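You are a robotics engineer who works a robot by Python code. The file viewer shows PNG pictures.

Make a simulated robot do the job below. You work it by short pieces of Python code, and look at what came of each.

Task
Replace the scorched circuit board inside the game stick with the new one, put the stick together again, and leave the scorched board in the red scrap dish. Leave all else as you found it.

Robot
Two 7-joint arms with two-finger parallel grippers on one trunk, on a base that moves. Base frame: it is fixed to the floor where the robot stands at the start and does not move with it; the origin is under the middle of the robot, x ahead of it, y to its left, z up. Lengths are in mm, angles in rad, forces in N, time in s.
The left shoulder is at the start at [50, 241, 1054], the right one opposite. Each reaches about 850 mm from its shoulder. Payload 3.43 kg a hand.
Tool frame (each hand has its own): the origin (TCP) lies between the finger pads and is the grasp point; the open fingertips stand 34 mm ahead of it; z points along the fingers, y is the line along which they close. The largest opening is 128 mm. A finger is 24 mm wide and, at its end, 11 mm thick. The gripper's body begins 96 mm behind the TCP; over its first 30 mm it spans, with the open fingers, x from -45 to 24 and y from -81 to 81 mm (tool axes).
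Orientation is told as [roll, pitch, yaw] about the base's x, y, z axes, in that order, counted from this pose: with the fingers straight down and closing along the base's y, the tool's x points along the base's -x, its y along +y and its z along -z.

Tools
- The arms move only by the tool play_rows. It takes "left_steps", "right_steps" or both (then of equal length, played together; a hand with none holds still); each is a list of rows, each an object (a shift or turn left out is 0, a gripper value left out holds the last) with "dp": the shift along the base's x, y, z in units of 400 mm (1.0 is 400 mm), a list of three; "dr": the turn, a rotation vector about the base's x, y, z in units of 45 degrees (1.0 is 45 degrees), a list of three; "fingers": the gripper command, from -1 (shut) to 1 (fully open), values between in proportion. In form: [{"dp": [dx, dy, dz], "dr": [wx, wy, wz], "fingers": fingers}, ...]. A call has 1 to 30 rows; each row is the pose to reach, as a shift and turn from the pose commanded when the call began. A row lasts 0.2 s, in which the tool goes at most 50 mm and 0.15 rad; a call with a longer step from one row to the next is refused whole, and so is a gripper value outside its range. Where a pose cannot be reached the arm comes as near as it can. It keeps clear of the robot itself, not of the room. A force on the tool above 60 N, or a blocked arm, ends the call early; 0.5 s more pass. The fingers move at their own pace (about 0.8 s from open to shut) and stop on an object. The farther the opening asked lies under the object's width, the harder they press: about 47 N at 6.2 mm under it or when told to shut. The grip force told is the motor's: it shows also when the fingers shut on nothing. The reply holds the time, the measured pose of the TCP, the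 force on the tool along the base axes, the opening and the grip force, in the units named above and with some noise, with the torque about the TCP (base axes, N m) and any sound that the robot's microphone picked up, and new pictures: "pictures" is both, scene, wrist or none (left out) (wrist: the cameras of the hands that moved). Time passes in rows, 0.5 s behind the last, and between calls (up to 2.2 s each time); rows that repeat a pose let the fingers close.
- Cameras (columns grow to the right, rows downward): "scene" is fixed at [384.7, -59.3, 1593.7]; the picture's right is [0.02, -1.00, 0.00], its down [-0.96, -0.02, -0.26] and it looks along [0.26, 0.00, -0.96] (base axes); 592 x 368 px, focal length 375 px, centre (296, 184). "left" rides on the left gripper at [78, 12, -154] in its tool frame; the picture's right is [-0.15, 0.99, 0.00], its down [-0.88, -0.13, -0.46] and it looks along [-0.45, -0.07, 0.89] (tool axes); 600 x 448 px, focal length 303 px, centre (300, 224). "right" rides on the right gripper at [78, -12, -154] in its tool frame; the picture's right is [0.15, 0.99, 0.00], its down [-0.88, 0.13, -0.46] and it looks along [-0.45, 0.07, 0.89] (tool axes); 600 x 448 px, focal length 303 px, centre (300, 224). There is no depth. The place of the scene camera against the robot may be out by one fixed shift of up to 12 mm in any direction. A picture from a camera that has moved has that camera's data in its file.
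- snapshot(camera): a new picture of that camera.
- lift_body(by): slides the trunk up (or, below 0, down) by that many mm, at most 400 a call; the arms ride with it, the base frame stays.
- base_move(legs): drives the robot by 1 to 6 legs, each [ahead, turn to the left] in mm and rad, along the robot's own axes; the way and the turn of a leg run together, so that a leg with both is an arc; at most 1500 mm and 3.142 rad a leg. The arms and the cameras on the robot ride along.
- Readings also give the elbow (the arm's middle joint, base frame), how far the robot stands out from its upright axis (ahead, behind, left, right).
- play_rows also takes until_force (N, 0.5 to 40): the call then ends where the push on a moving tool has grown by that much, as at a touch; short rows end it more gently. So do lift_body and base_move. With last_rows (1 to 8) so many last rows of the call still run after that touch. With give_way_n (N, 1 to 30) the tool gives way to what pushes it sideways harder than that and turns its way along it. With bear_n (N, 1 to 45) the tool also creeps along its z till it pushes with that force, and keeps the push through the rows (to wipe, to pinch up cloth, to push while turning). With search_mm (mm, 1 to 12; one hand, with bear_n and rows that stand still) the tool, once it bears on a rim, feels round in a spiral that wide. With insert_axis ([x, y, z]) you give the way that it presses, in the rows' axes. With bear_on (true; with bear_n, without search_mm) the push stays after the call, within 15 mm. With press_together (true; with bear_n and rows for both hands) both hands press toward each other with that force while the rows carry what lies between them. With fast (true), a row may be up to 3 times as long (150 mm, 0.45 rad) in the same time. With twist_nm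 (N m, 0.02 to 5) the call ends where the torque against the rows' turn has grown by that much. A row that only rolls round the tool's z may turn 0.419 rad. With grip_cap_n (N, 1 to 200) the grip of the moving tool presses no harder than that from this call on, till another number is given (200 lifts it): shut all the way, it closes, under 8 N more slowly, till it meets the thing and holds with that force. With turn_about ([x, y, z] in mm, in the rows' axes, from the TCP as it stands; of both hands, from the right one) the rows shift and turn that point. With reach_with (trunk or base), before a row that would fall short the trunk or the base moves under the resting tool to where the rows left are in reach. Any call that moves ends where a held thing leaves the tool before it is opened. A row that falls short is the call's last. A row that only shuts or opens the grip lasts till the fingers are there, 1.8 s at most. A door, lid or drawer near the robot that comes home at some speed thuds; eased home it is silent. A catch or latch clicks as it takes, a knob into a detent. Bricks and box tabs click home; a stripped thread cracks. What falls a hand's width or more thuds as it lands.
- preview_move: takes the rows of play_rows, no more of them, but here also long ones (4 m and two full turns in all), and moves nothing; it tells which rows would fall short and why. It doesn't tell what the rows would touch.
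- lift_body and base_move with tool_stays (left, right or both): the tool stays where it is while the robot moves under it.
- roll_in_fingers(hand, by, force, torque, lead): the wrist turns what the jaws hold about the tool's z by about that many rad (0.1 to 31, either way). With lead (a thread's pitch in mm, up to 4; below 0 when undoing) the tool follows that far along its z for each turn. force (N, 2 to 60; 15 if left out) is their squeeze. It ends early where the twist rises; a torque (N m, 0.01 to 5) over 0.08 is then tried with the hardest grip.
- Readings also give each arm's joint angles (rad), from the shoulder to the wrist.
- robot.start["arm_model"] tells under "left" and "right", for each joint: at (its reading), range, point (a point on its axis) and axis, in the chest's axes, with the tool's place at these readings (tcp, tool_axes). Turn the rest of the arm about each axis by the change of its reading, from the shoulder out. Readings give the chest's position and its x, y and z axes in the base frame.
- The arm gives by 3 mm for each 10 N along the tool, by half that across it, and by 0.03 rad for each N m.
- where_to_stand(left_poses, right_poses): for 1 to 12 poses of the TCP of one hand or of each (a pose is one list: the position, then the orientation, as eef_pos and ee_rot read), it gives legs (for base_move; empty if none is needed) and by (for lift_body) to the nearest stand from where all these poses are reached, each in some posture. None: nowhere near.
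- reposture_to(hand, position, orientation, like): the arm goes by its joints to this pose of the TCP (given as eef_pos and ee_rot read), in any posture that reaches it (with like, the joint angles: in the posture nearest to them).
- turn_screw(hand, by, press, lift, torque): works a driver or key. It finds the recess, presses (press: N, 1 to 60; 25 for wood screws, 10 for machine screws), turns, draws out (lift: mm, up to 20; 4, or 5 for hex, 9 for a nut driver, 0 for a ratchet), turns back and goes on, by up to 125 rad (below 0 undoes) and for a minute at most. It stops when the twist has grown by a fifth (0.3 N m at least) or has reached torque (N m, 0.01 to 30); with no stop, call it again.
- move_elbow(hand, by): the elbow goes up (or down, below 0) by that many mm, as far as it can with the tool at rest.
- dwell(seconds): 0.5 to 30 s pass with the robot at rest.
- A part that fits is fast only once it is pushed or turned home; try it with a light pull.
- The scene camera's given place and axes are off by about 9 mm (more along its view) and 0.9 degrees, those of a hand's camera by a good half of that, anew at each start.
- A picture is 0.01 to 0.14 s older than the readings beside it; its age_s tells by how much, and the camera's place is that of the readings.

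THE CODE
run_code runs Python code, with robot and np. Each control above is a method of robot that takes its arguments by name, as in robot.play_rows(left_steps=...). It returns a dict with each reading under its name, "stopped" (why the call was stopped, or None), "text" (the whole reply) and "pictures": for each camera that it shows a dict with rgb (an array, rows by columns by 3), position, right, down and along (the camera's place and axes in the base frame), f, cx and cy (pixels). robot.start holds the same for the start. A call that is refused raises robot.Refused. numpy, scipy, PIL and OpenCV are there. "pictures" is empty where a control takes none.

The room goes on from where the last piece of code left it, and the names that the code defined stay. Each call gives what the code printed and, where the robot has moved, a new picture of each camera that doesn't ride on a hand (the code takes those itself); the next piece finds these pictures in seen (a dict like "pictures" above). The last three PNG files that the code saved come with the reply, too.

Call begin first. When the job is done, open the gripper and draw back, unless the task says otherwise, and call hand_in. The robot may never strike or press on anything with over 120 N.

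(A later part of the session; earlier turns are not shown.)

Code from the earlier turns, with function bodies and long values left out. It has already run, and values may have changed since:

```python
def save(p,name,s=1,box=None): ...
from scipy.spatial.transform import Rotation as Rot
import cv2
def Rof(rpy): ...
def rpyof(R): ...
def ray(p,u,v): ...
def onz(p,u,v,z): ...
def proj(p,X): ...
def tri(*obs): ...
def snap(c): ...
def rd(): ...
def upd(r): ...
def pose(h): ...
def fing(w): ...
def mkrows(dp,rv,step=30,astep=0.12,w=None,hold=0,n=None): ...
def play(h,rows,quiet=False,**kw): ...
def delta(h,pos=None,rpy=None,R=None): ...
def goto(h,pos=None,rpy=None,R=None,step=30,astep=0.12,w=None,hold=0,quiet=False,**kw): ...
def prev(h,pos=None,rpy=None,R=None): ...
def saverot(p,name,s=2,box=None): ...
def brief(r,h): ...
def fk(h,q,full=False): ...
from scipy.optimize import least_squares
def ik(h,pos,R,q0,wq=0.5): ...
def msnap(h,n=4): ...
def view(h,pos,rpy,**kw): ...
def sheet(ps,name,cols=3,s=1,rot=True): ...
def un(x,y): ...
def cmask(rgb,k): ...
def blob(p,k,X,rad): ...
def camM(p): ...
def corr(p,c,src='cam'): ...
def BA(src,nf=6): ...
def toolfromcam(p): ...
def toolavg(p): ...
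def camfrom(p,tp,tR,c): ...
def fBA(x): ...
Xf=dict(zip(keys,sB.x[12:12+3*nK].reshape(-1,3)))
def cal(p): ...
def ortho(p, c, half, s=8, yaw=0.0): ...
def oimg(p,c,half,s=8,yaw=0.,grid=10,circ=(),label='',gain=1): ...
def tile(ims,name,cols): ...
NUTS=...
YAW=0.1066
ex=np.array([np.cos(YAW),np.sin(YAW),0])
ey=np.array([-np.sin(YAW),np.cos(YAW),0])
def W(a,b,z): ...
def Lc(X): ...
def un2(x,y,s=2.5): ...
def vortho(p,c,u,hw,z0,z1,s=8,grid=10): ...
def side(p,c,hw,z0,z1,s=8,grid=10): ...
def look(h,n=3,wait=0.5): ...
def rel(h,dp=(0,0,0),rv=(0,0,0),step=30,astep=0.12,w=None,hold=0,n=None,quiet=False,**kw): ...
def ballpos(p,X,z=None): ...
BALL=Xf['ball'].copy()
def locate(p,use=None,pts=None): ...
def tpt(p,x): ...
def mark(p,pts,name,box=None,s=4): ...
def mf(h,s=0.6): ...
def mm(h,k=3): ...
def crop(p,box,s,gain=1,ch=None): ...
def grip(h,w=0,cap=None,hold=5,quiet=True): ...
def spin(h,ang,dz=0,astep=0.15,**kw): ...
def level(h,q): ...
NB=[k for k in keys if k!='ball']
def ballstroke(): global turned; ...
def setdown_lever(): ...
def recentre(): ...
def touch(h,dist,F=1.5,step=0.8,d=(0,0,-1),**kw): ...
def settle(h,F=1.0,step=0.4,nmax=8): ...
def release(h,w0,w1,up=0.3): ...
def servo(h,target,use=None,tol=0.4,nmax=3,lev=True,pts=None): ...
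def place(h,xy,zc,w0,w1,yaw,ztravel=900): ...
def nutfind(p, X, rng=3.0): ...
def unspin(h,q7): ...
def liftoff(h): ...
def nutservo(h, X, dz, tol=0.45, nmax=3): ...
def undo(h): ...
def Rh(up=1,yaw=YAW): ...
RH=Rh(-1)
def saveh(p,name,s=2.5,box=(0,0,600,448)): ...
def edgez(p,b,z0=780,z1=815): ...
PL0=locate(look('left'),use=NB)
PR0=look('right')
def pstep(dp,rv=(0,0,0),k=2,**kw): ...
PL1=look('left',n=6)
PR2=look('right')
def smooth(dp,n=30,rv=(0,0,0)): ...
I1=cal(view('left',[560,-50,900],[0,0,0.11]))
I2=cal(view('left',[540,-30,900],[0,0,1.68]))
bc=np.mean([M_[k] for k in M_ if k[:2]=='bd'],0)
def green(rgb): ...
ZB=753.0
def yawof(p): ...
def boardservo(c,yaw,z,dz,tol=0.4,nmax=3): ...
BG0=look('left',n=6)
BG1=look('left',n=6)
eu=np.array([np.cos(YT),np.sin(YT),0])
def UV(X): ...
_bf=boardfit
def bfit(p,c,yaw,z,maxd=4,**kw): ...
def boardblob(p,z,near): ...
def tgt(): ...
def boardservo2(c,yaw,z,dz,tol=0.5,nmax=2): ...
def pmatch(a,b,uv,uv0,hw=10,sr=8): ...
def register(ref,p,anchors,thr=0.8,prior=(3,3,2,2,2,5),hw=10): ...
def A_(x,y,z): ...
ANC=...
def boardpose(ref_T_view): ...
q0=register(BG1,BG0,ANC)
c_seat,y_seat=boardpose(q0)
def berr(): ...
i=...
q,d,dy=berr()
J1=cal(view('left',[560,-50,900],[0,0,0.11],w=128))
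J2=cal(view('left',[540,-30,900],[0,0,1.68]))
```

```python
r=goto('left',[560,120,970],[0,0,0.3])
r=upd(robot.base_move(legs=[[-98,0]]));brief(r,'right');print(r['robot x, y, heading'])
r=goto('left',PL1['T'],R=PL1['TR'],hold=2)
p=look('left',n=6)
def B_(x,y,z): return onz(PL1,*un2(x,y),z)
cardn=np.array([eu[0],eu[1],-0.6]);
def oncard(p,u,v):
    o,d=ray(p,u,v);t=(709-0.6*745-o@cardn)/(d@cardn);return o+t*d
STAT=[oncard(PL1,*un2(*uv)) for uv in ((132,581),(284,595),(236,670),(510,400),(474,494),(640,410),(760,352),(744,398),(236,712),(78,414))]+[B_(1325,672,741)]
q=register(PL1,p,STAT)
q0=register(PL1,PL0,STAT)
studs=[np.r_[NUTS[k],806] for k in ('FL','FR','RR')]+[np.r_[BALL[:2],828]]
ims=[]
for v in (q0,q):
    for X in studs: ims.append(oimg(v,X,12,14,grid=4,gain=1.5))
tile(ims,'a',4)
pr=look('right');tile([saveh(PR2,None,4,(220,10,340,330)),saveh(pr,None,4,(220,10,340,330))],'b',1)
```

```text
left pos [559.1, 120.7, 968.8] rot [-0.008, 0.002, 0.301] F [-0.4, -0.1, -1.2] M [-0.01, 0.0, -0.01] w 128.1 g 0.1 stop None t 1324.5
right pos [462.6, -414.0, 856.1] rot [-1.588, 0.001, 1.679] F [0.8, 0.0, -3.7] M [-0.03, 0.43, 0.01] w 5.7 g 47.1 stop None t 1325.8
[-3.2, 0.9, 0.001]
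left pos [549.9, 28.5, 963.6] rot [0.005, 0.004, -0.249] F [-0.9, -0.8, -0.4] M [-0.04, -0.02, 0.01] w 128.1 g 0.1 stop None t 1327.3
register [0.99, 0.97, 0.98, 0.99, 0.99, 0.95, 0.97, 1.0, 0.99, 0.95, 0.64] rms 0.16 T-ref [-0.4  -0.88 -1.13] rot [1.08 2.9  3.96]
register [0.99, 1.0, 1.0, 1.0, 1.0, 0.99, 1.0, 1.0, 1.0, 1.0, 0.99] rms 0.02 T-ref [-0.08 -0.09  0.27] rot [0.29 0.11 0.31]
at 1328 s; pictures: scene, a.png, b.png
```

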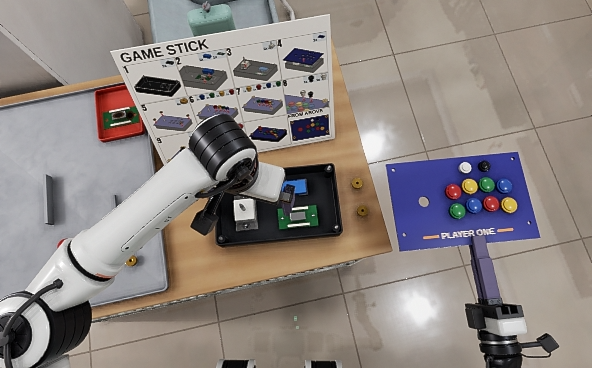

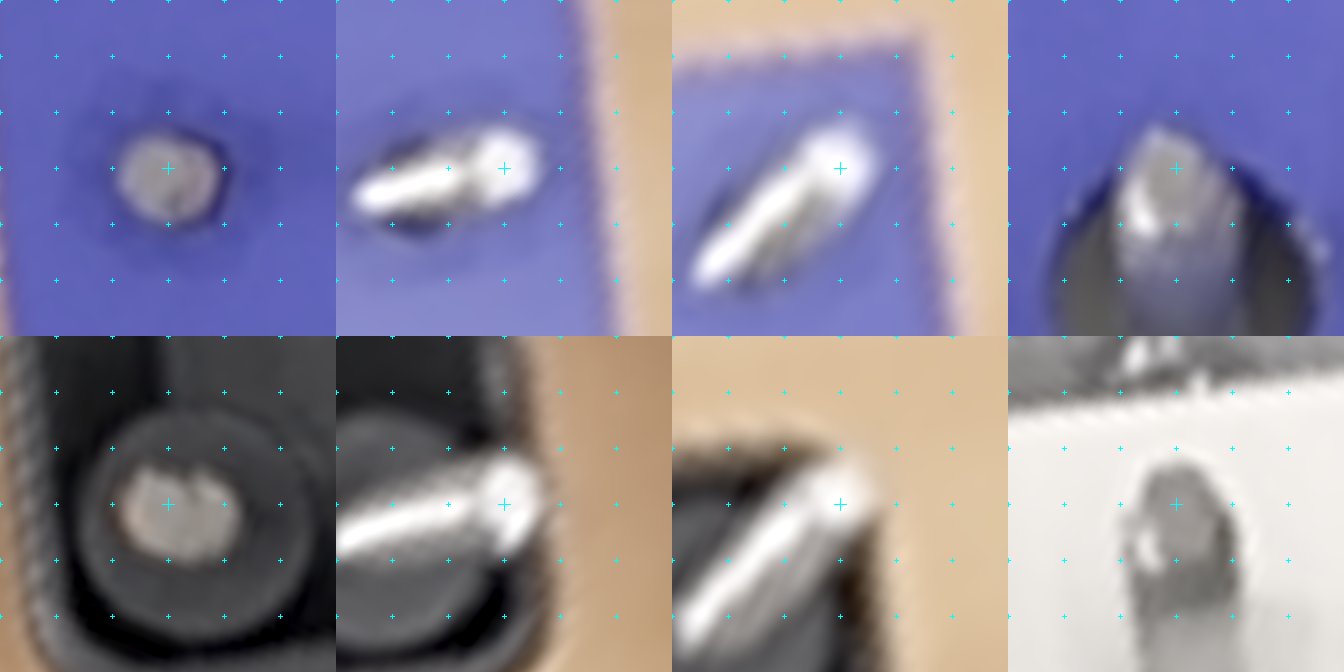

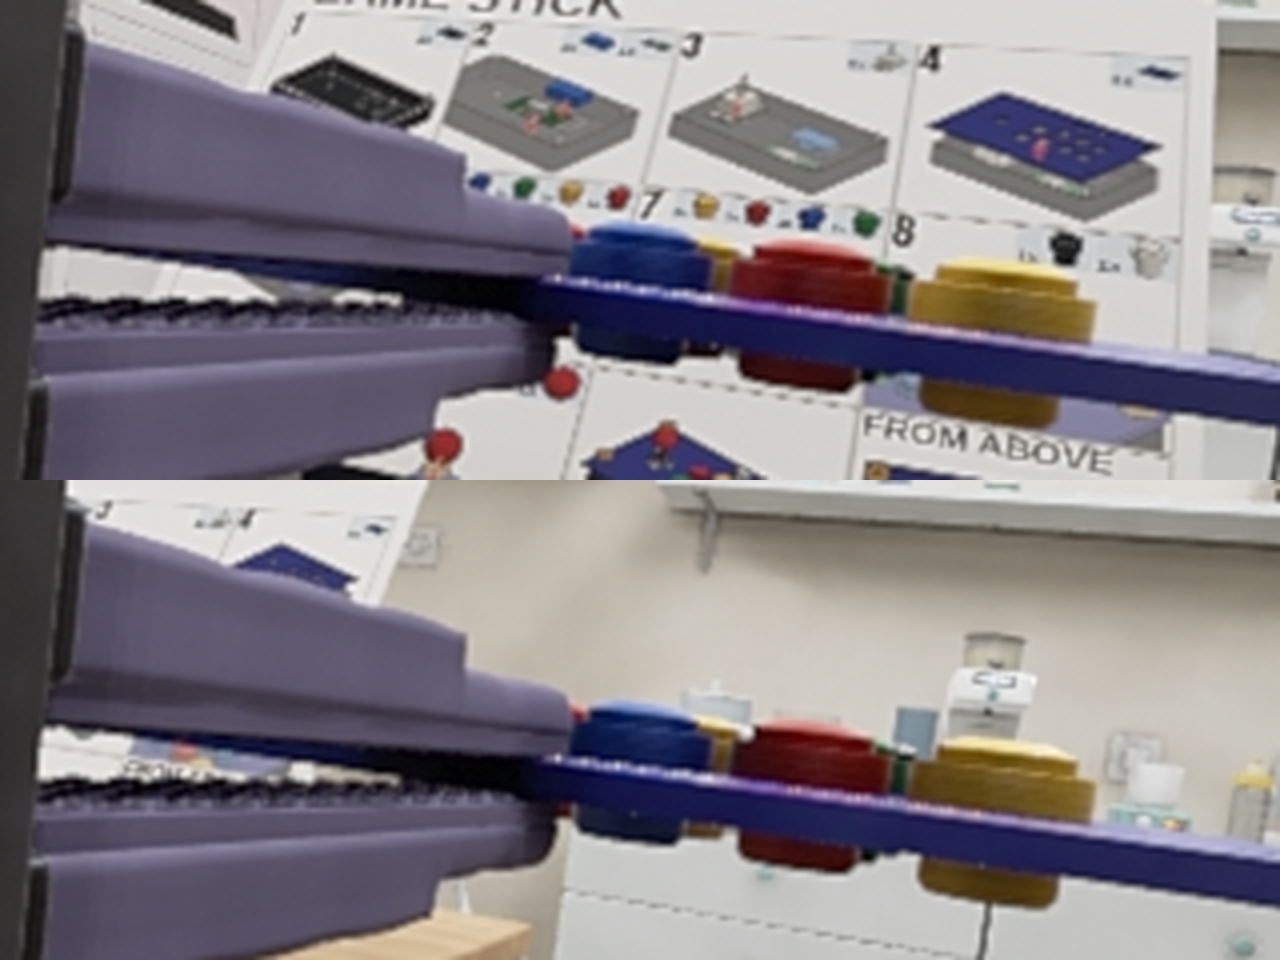

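```python
Popen=q
Tp=PR0['T']+[0,0,64]
pr=look('right');d=Tp-pr['T']
r=play('right',smooth(d));mm('right',1)
def omatch(ref,X,p,X2,yaw=0,half=12,sr=4,s=4):
    T=np.sqrt(ortho(ref,X,half,s));S=np.sqrt(ortho(p,X2,half+sr,s,yaw))
    C=cv2.matchTemplate(S,T,cv2.TM_CCOEFF_NORMED);j,i=np.unravel_index(C.argmax(),C.shape)
    def sub(c): return 0.5*(c[0]-c[2])/(c[0]-2*c[1]+c[2]) if len(c)==3 else 0
    a=-((j+sub(C[max(j-1,0):j+2,i]))/s-sr);b=-((i+sub(C[j,max(i-1,0):i+2]))/s-sr)
    return X2+np.array([a*np.cos(yaw)-b*np.sin(yaw),a*np.sin(yaw)+b*np.cos(yaw),0]),C.max()
PFE=[W(-77.8,88,796.4),W(-77.8,58,796.4),W(-77.8,30,796.4),W(-77.8,-58,796.4),W(-77.8,-88,796.4),W(-97,137,796.4),W(-97,-137,796.4),Xf['g1']+[0,0,3],Xf['r1']+[0,0,3],Xf['y1']+[0,0,3],Xf['wh']+[0,0,3],Xf['r2']+[0,0,3],Xf['g2']+[0,0,3]]
HALF=[10,10,10,10,10,9,9,18,18,18,14,18,18]
PC=W(0,0,796.4)
def panelpose(verbose=True):
    pr=look('right');p=look('left',n=5,wait=0);q=register(PL1,p,STAT[:10]) if False else dict(Popen,rgb=p['rgb'])
    Rr=pr['TR']@PR0['TR'].T;rv=Rot.from_matrix(Rr).as_rotvec()
    X2=[pr['T']+Rr@(X-PR0['T']) for X in PFE];uv=[];XX=[];sc=[]
    for X,Y,hf in zip(PFE,X2,HALF):
        m,c=omatch(q0,X,q,Y,rv[2],hf);sc.append(round(float(c),2))
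        if c>0.85: uv.append(proj(q,m));XX.append(X)
    XX=np.array(XX);uv=np.array(uv);assert len(XX)>=5,sc
    t0=pr['T']+Rr@(PC-PR0['T'])-PC
    def f(e):
        Y=(XX-PC)@Rot.from_rotvec(e[3:]/1000).as_matrix().T+PC+e[:3]
        return np.r_[(proj(q,Y)-uv).ravel()/0.15,(e-np.r_[t0,rv*1000])/[5,5,1,4,5,10]]
    s=least_squares(f,np.r_[t0,rv*1000],loss='soft_l1');e=s.x
    Re=Rot.from_rotvec(e[3:]/1000).as_matrix()
    holes={k:(Re@(np.r_[NUTS[k],790.4]-PC)+PC+e[:3]-np.r_[NUTS[k],790.4]) for k in NUTS}
    print('panel',e,'by hand',t0,rv*1000,'rms',(np.std(s.fun[:-6])*.15).round(2),sc);print('  holes',holes)
    return e,q,pr
e,q,pr=panelpose();saverot(q,'a',2)
```

```text
right pos [462.2, -35.0, 857.9] rot [-1.588, 0.001, 1.679] F [0.1, -0.2, -3.9] M [-0.07, 0.44, 0.03] w 5.7 g 46.7 stop None t 1335.1
   F [-0.15  0.12 -4.06] M [-0.08  0.47  0.05] yaw 1.679 z 857.8 q7 -0.18
panel [  0.79  -1.75  65.89   0.85 -10.01  -1.23] by hand [ 0.61 -1.13 65.88] [  0.77 -17.1   -1.87] rms 0.06 [0.99, 0.99, 0.99, 0.97, 0.99, 0.99, 0.98, 0.96, 0.95, 0.95, 0.94, 0.64, 0.95]
  holes {'FL': array([ 1.  , -1.64, 65.18]), 'FR': array([ 0.69, -1.68, 65.24]), 'RL': array([ 1.01, -1.81, 66.54]), 'RR': array([ 0.71, -1.84, 66.6 ])}
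at 1336 s; pictures: scene, a.png
```

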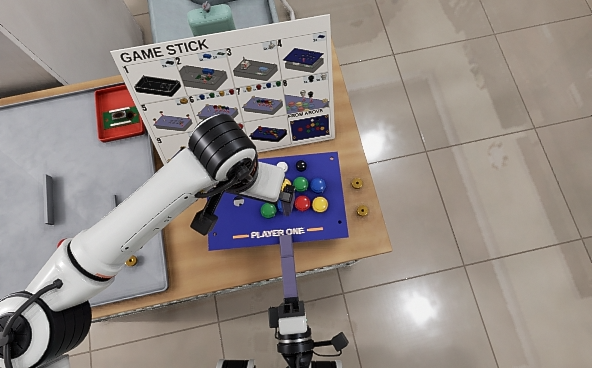

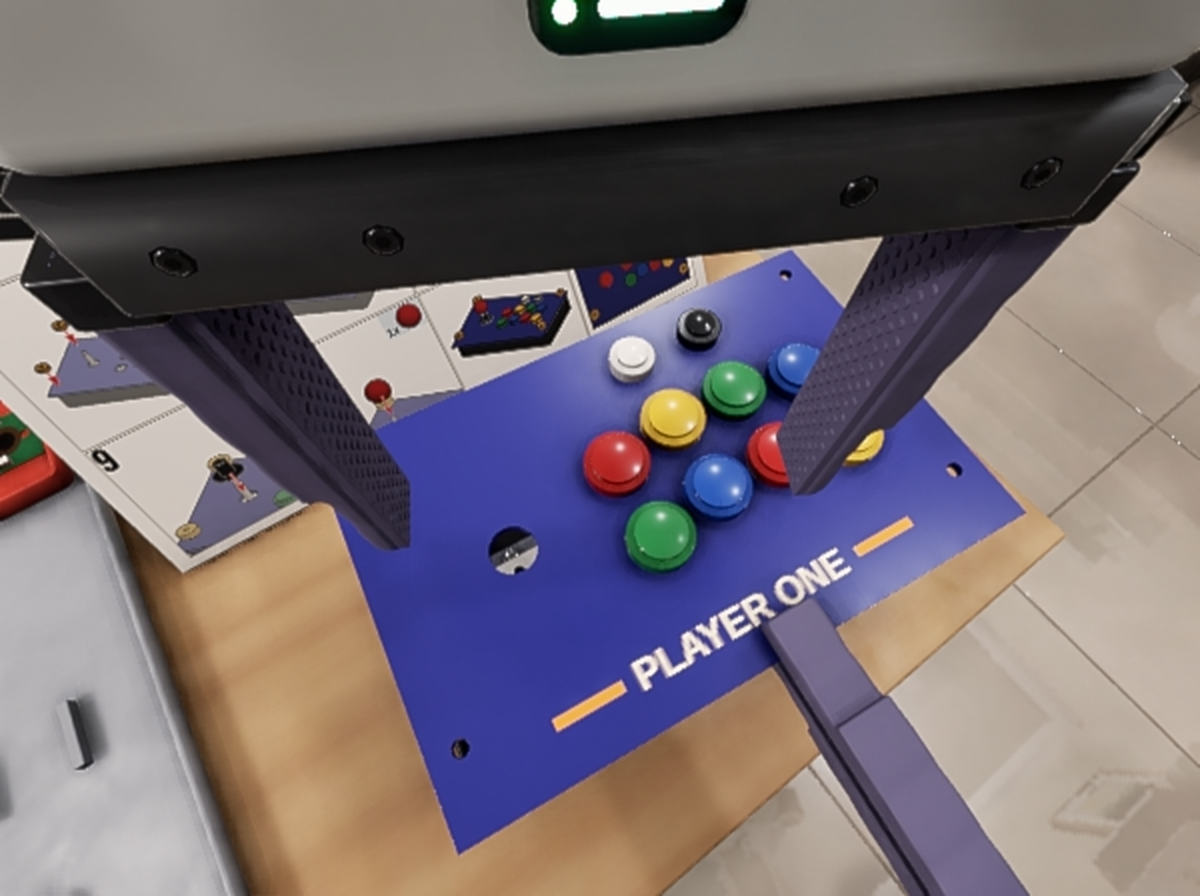

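```python
def panelpose():
    pr=look('right');p=look('left',n=5,wait=0);q=register(Popen,p,STAT[:10],thr=0.9,prior=(1,1,1,1.5,1.5,2))
    Rr=pr['TR']@PR0['TR'].T;rv=Rot.from_matrix(Rr).as_rotvec()
    X2=[pr['T']+Rr@(X-PR0['T']) for X in PFE];uv=[];XX=[];sc=[]
    for X,Y,hf in zip(PFE,X2,HALF):
        m,c=omatch(q0,X,q,Y,rv[2],hf);sc.append(round(float(c),2))
        if c>0.85: uv.append(proj(q,m));XX.append(X)
    XX=np.array(XX);uv=np.array(uv);assert len(XX)>=5,sc
    t0=pr['T']+Rr@(PC-PR0['T'])-PC
    def f(e):
        Y=(XX-PC)@Rot.from_rotvec(e[3:]/1000).as_matrix().T+PC+e[:3]
        return np.r_[(proj(q,Y)-uv).ravel()/0.15,(e-np.r_[t0,rv*1000])/[5,5,1,4,6,10]]
    s=least_squares(f,np.r_[t0,rv*1000],loss='soft_l1');e=s.x
    Re=Rot.from_rotvec(e[3:]/1000).as_matrix()
    holes={k:(Re@(np.r_[NUTS[k],790.4]-PC)+PC+e[:3]-np.r_[NUTS[k],790.4]) for k in NUTS}
    print('panel',e,'by hand',t0,rv*1000,'rms',(np.std(s.fun[:-6])*.15).round(2),len(XX));print('  holes',holes)
    return e,q,pr
def pcorrect(e,pr,zt,rot=(1,1,1),**kw):
    rv=-e[3:]/1000*np.array(rot);c=PC+e[:3];d=np.array([-e[0],-e[1],zt-e[2]])
    dT=d+np.cross(rv,pr['T']-c)
    return rel('right',dT,rv,step=2.5,astep=0.003,quiet=True,**kw)
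r=pcorrect(e,pr,48,rot=(0,0.5,1),until_force=2.5);print(r['stopped'])
e,q,pr=panelpose()
r=pcorrect(e,pr,23,rot=(0,0.5,1),until_force=2.5);print(r['stopped'])
e,q,pr=panelpose()
for i in range(3):
    if np.hypot(e[0],e[1])<0.3 and abs(e[5])<2: break
    pcorrect(e,pr,21,rot=(0,0,1));e,q,pr=panelpose()
saveh(pr,'a',3,(100,0,450,330))
```

```text
None
register [0.99, 0.98, 0.99, 0.99, 0.99, 0.98, 0.99, 1.0, 0.99, 0.99] rms 0.05 T-ref [-0.13  0.31 -0.08] rot [-0.28  0.02 -0.13]
panel [ 0.37  0.76 48.74 -1.99 -5.12 -1.52] by hand [ 0.46  2.5  47.42] [ -1.44 -12.36  -1.07] rms 0.05 12
  holes {'FL': array([ 0.58,  0.87, 48.09]), 'FR': array([ 0.2 ,  0.83, 48.72]), 'RL': array([ 0.6 ,  0.67, 48.75]), 'RR': array([ 0.22,  0.63, 49.39])}
None
register [0.99, 0.98, 0.99, 0.99, 0.99, 0.98, 0.99, 1.0, 0.99, 0.99] rms 0.05 T-ref [-0.13  0.31 -0.08] rot [-0.28  0.01 -0.14]
panel [ 0.1  -0.77 23.41 -2.7  -6.64 -1.39] by hand [ 0.17 -1.14 23.5 ] [ -1.   -11.89  -1.63] rms 0.06 13
  holes {'FL': array([ 0.31, -0.68, 22.55]), 'FR': array([-0.04, -0.72, 23.4 ]), 'RL': array([ 0.32, -0.87, 23.41]), 'RR': array([-0.03, -0.9 , 24.26])}
register [0.99, 0.98, 0.99, 0.99, 0.99, 0.98, 0.99, 1.0, 0.99, 0.99] rms 0.05 T-ref [-0.13  0.31 -0.09] rot [-0.28  0.02 -0.14]
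panel [-0.69 -0.19 21.48 -1.71 -5.98 -1.3 ] by hand [-0.66  0.68 21.59] [ -0.86 -12.18  -1.37] rms 0.04 13
  holes {'FL': array([-0.5 , -0.09, 20.8 ]), 'FR': array([-0.83, -0.13, 21.38]), 'RL': array([-0.49, -0.27, 21.58]), 'RR': array([-0.81, -0.3 , 22.16])}
register [0.99, 0.98, 0.99, 0.99, 0.99, 0.98, 0.99, 1.0, 0.99, 0.99] rms 0.06 T-ref [-0.16  0.3  -0.09] rot [-0.35 -0.06 -0.07]
panel [ 0.48 -0.21 20.88 -2.82 -7.27 -1.5 ] by hand [ 0.18  0.55 20.6 ] [ -1.97 -12.16  -1.26] rms 0.05 13
  holes {'FL': array([ 0.71, -0.11, 19.96]), 'FR': array([ 0.33, -0.15, 20.86]), 'RL': array([ 0.72, -0.31, 20.9 ]), 'RR': array([ 0.35, -0.35, 21.79])}
register [0.99, 0.98, 0.99, 0.99, 0.99, 0.98, 0.99, 1.0, 0.99, 0.99] rms 0.05 T-ref [-0.13  0.31 -0.09] rot [-0.27  0.03 -0.14]
panel [-0.38  1.42 20.53  4.26 -1.92  7.23] by hand [-0.2   2.53 19.76] [ 4.69 -7.75  8.12] rms 0.04 13
  holes {'FL': array([-1.22,  0.86, 20.88]), 'FR': array([ 0.59,  1.06, 19.87]), 'RL': array([-1.33,  1.83, 21.2 ]), 'RR': array([ 0.48,  2.03, 20.19])}
at 1345 s; pictures: scene, a.png
```

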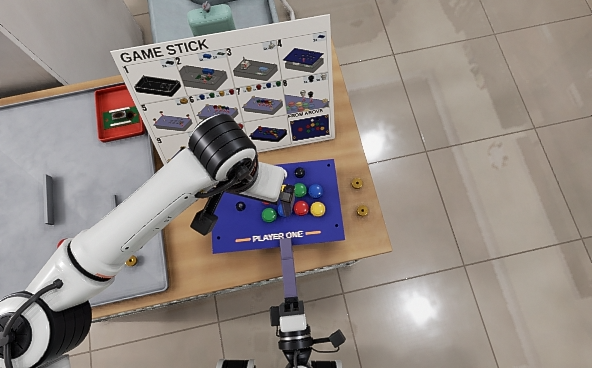

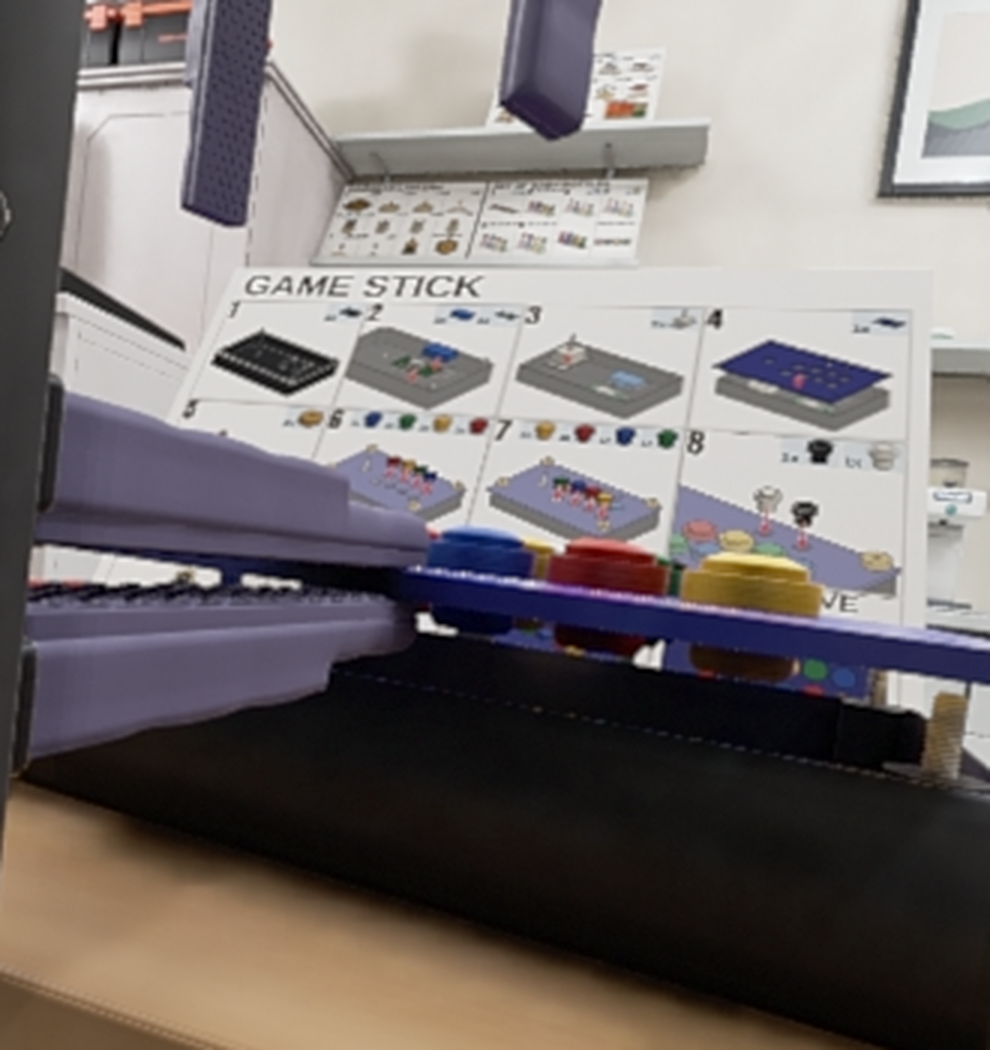

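```python
import io,contextlib
def pp():
    with contextlib.redirect_stdout(io.StringIO()): e,q,pr=panelpose()
    Re=Rot.from_rotvec(e[3:]/1000).as_matrix()
    H=np.array([Re@(np.r_[NUTS[k],790.4]-PC)+PC+e[:3]-np.r_[NUTS[k],790.4] for k in NUTS]);w=np.linalg.norm(H[:,:2],axis=1).max()
    print('panel',e,'worst',round(w,2),'zmin',H[:,2].min().round(1),'F',rd()['right_mean force']);return e,q,pr,w
for i in range(8):
    e2=e.copy();e2[:2]*=0.8;e2[5]*=0.6
    pcorrect(e2,pr,21,rot=(0,0,1 if abs(e[5])>2.5 else 0));e,q,pr,w=pp()
    if w<0.7: break
```

```text
panel [-0.18 -0.53 21.47  2.05 -5.5  -0.94] worst 0.65 zmin 20.9 F [-0.17, 0.15, -4.0]
at 1346 s; pictures: scene
```

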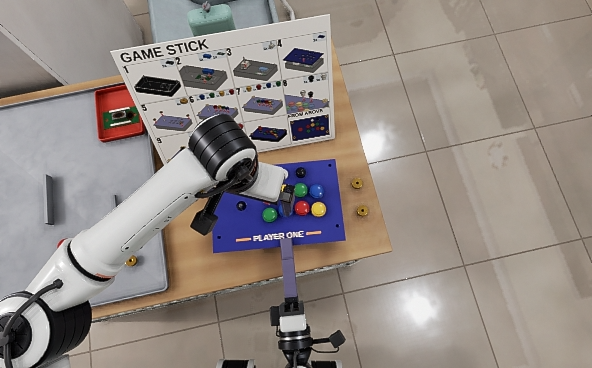

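```python
for i in range(6):
    d=-0.5*e[:2]*(np.hypot(e[0],e[1])>0.35)
    r=rel('right',[d[0],d[1],-2],step=0.7,until_force=2.5,quiet=True)
    e,q,pr,w=pp()
    if r['stopped'] or rd()['right_mean force'][2]>-2.8 or w>1.1: print(r['stopped']);break
saverot(q,'a',2)
```

```text
panel [ 0.47 -0.06 18.93  2.06 -5.45 -0.88] worst 0.62 zmin 18.4 F [0.07, 0.27, -4.19]
panel [ 0.31  0.03 17.11  2.32 -5.71 -0.7 ] worst 0.44 zmin 16.5 F [-0.1, 0.35, -3.93]
panel [ 0.38  0.18 15.52  2.76 -5.01 -0.86] worst 0.58 zmin 14.9 F [0.07, 0.08, -3.87]
panel [-0.36 -0.71 12.92  2.   -5.4  -0.71] worst 0.86 zmin 12.4 F [-0.22, -0.04, -3.69]
panel [-0.16 -0.66 10.67  2.51 -4.84 -0.67] worst 0.73 zmin 10.1 F [0.09, -0.44, -3.82]
panel [ 0.22  0.42  9.17  2.52 -4.9  -0.76] worst 0.61 zmin 8.6 F [0.47, -0.01, -3.79]
at 1355 s; pictures: scene, a.png
```

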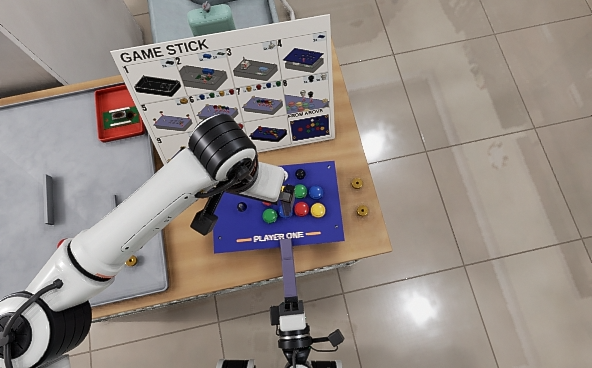

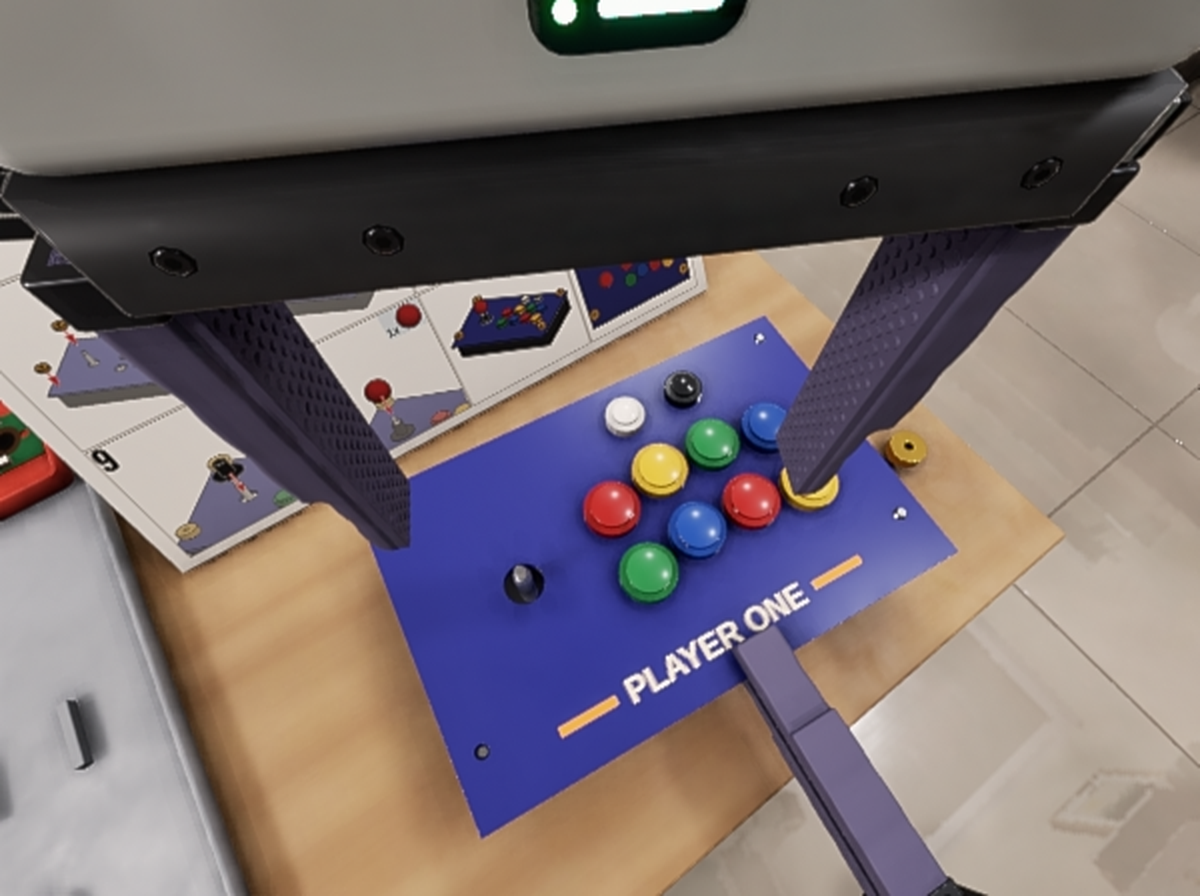

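```python
r=rel('right',[-0.1,-0.2,-6.5],step=0.7,until_force=2.5,quiet=True);e,q,pr,w=pp()
for i in range(8):
    f,m=mm('right',2)
    if f[2]>-0.7 and abs(m[1])<0.12: break
    dz=-0.7 if f[2]<-0.7 else 0
    rp=0.003 if (m[1]>0.1 and e[2]<2.5) else 0
    rel('right',[0,0,dz],rp*ey,n=1,quiet=True);e,q,pr,w=pp()
```

```text
panel [ 0.48  0.46  2.94  2.67 -6.15 -1.25] worst 0.88 zmin 2.3 F [-0.33, -0.28, -3.74]
   F [ 0.23 -0.1  -3.95] M [-0.07  0.43 -0.01] yaw 1.679 z 795.2 q7 0.007
panel [-0.28  0.35  1.82  2.58 -6.22 -0.98] worst 0.55 zmin 1.1 F [0.15, 0.07, -3.95]
   F [-0.11 -0.07 -3.98] M [-0.1   0.43 -0.01] yaw 1.679 z 793.9 q7 0.01
panel [-0.12  0.34  0.95  1.15 -1.26 -1.06] worst 0.48 zmin 0.7 F [0.01, -0.18, -4.29]
   F [ 0.13 -0.33 -4.2 ] M [-0.07  0.46  0.01] yaw 1.679 z 793.5 q7 0.005
panel [ 0.    0.33  0.33  1.34 -0.51 -1.21] worst 0.46 zmin 0.1 F [0.17, 0.11, -3.8]
   F [ 0.1  -0.27 -3.78] M [-0.05  0.46  0.  ] yaw 1.679 z 792.2 q7 0.007
panel [ 0.06  0.35  0.27  1.22  0.79 -1.13] worst 0.49 zmin 0.1 F [-0.13, -0.05, -2.48]
   F [-0.15 -0.09 -2.65] M [-0.02  0.4  -0.03] yaw 1.679 z 792.3 q7 0.005
panel [ 0.11  0.29  0.22  1.19 -0.98 -1.22] worst 0.48 zmin 0.0 F [-0.01, -0.35, -0.69]
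   F [ 0.15 -0.26  0.45] M [-0.1   0.21 -0.05] yaw 1.679 z 792.4 q7 0.0
panel [ 0.11  0.28  0.13  1.22  0.12 -1.41] worst 0.48 zmin -0.0 F [0.09, -0.24, 1.05]
   F [ 0.11 -0.22  0.72] M [-0.02  0.07 -0.07] yaw 1.679 z 792.4 q7 0.0
at 1371 s; pictures: scene
```

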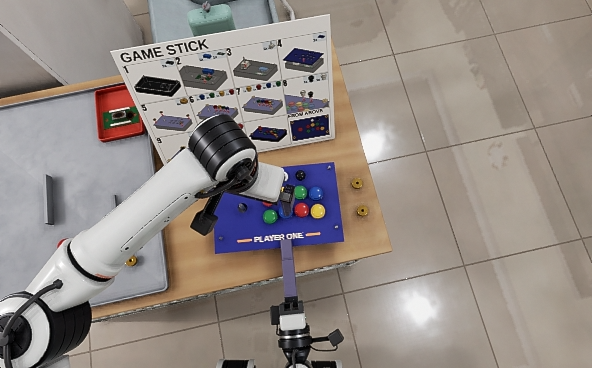

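```python
r=play('right',[{'fingers':fing(w)} for w in (9,12,16,22,28,30,30,30)])
r=rel('right',-35*ex,step=5,until_force=3)
pr=look('right');saveh(pr,'a',3,(100,0,450,380))
p=look('left',n=5);q=locate(p,use=NB);saverot(q,'b',2)
r=goto('left',[470,330,980],[0,0,0.6])
r=goto('right',[422,-110,815],R=RH,step=25)
r=goto('right',[420,-300,860],R=RH,step=25)
r=goto('right',[480,-450,900],R=RH,step=25)
q_,e_=ik('right',np.array([450,-450,960.]),Rof([0,0,-1.0]),np.array([2.0,1.15,-1.6,1.5,-1.4,1.9,-1.8]));print(q_,e_)
r=upd(robot.reposture_to(hand='right',position=[450,-450,960],orientation=[0,0,-1.0],like=list(q_)));brief(r,'right');print(r['right_joint angles'])
```

```text
right pos [460.5, -32.7, 791.6] rot [-1.564, -0.002, 1.68] F [0.4, -0.2, 0.5] M [-0.02, 0.0, -0.01] w 29.8 g 0.0 stop None t 1374.8
right pos [426.6, -36.7, 791.8] rot [-1.562, -0.002, 1.68] F [-1.1, -1.5, 0.3] M [0.0, 0.02, 0.02] w 29.8 g 0.1 stop None t 1376.7
locate ['b1', 'b2', 'y1', 'g1', 'g2', 'r1'] corr [-0.09 -0.52  0.18 -0.04 -0.02  1.39] rms 0.14318934025946153 T [549.5   28.36 964.19]
left pos [470.7, 330.7, 981.6] rot [-0.001, 0.001, 0.593] F [-0.2, -0.8, 0.0] M [0.04, 0.03, 0.01] w 128.1 g 0.1 stop None t 1380.4
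right pos [421.9, -110.2, 814.8] rot [-1.568, 0.0, 1.681] F [0.7, 0.2, 0.4] M [-0.01, 0.02, -0.01] w 29.8 g 0.0 stop None t 1381.6
right pos [418.9, -299.6, 860.5] rot [-1.577, 0.0, 1.676] F [-0.2, -0.7, 0.0] M [0.01, -0.01, 0.0] w 29.8 g 0.1 stop None t 1383.7
right pos [480.9, -449.3, 899.6] rot [-1.572, -0.002, 1.678] F [0.3, 0.0, -0.3] M [0.02, -0.01, -0.04] w 29.8 g 0.1 stop None t 1385.5
[ 1.92  1.21 -1.66  1.52 -1.46  1.81 -1.82] 0.00020167125121521551
right pos [451.0, -450.0, 960.5] rot [-0.002, 0.003, -1.001] F [0.9, 0.1, 0.9] M [-0.01, 0.02, 0.02] w 29.8 g 0.0 stop None t 1389.8
[1.377, 1.145, -0.929, 1.517, -1.686, 2.03, -1.817]
at 1390 s; pictures: scene, a.png, b.png
```

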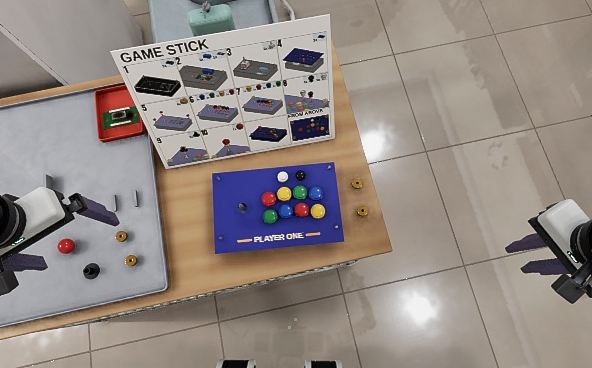

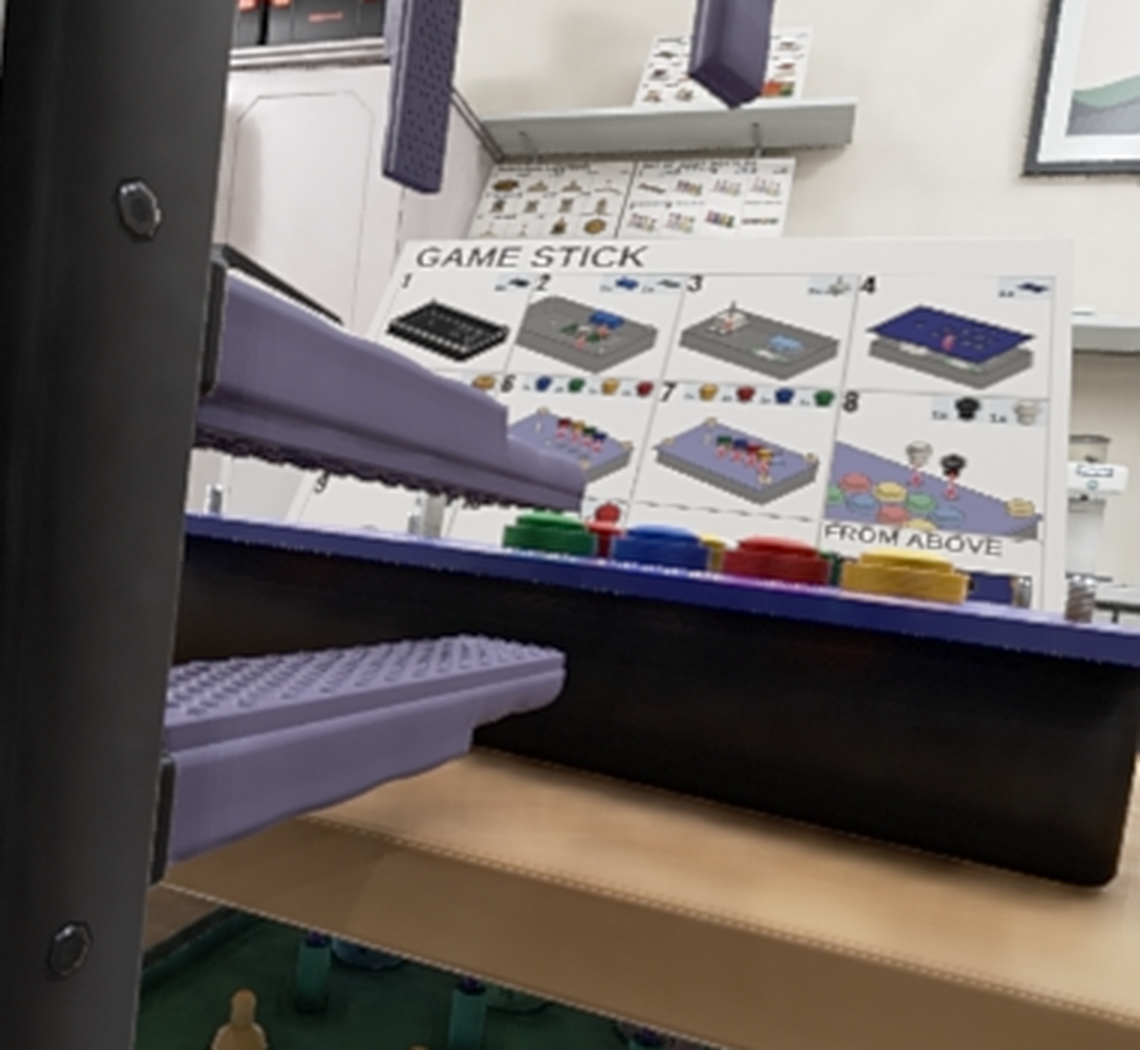

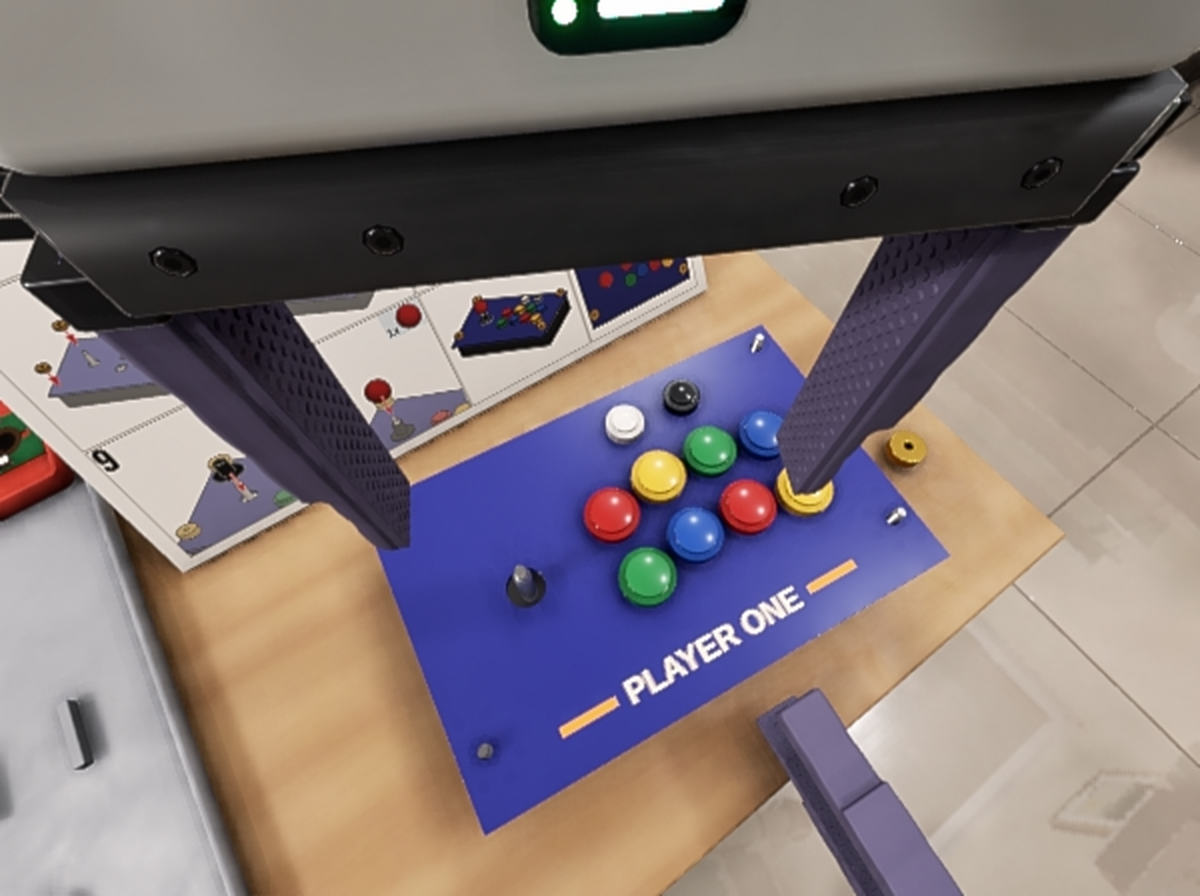

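```python
r=upd(robot.base_move(legs=[[99,0]]));print(r['robot x, y, heading'])
K=[]
for pos,yaw in (([590,40,960],0.6),([530,30,950],1.9),([520,0,965],3.0)):
    K.append(locate(cal(view('left',pos,[0,0,yaw],w=128)),use=NB))
r=goto('left',[520,200,980],[0,0,1.5]);r=goto('left',[450,320,900],[0,0,0.94],w=42)
for pos,yaw in (([570,-60,950],-0.5),([530,-60,950],-2.2)):
    K.append(locate(cal(view('right',pos,[0,0,yaw],w=128)),use=NB))
r=goto('right',[540,-250,960],[0,0,-1.2],w=42);print(r['right_joint angles'])
ims=[]
for k in list(NUTS)+['shaft']:
    X=np.r_[NUTS[k],807.3] if k in NUTS else np.r_[BALL[:2],831]
    for v in K: ims.append(oimg(v,X,9,16,grid=0,circ=(2.5,),gain=1.3,label=k))
tile(ims,'a',5)
```

```text
[94.6, 3.0, 0.003]
left pos [586.6, 39.8, 961.1] rot [-0.004, -0.004, 0.607] F [0.2, -0.2, 0.4] M [0.0, -0.01, 0.01] w 128.1 g 0.1 stop None t 1393.4
locate ['b1', 'b2', 'wh', 'y1', 'y2', 'g1', 'g2', 'r1', 'r2'] corr [ 0.38 -0.44  0.23 -0.05  0.16  0.85] rms 0.14086186553536098 T [587.42  38.89 961.41]
left pos [533.6, 30.8, 949.1] rot [-0.002, 0.002, 1.9] F [-0.2, 0.3, -0.1] M [0.01, 0.0, -0.03] w 128.1 g 0.1 stop None t 1396.5
locate ['b1', 'b2', 'wh', 'y1', 'g1', 'g2', 'r1', 'r2'] corr [-1.19 -0.46  0.1   0.04  0.05  1.57] rms 0.07007642938428783 T [531.27  29.73 949.59]
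left pos [517.8, -0.7, 965.4] rot [0.003, 0.001, 2.997] F [0.4, -0.6, 0.4] M [-0.02, 0.0, -0.01] w 128.1 g 0.0 stop None t 1399.6
locate ['b1', 'b2', 'wh', 'y1', 'y2', 'g1', 'g2', 'r1', 'r2'] corr [-0.13 -0.9   0.18 -0.07 -0.04  0.57] rms 0.11922157801590122 T [517.23  -0.98 965.51]
left pos [520.4, 199.3, 980.3] rot [0.002, 0.007, 1.498] F [0.1, 0.3, -0.4] M [-0.02, 0.0, -0.01] w 128.1 g 0.0 stop None t 1403.1
left pos [448.4, 321.0, 900.1] rot [-0.002, -0.004, 0.947] F [-0.3, 0.3, -0.1] M [-0.02, -0.03, 0.04] w 96.0 g 0.1 stop None t 1405.1
right pos [570.8, -59.1, 948.4] rot [-0.003, 0.003, -0.501] F [-0.1, 0.0, -1.0] M [0.0, -0.03, 0.02] w 127.6 g 0.0 stop None t 1408.9
locate ['b1', 'b2', 'wh', 'y1', 'y2', 'g1', 'g2', 'r1', 'r2'] corr [ 0.11 -1.3   0.38 -0.02  0.06  1.05] rms 0.0722421748424641 T [571.22 -59.92 949.74]
right pos [530.0, -61.2, 952.1] rot [0.004, 0.003, -2.203] F [-0.1, 0.4, -0.2] M [0.03, 0.0, -0.02] w 127.6 g 0.1 stop None t 1412.8
locate ['b1', 'b2', 'wh', 'y1', 'y2', 'g1', 'g2', 'r1', 'r2'] corr [-0.88 -1.2  -0.52 -0.04  0.02  1.68] rms 0.11910191784597882 T [529.13 -62.57 952.19]
right pos [537.8, -250.1, 959.9] rot [0.002, -0.002, -1.195] F [-0.5, 0.8, -0.1] M [0.02, -0.01, -0.02] w 42.1 g 0.1 stop None t 1415.6
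[1.443, 0.833, -1.026, 1.808, -1.552, 2.026, -0.988]
at 1416 s; pictures: scene, a.png
```

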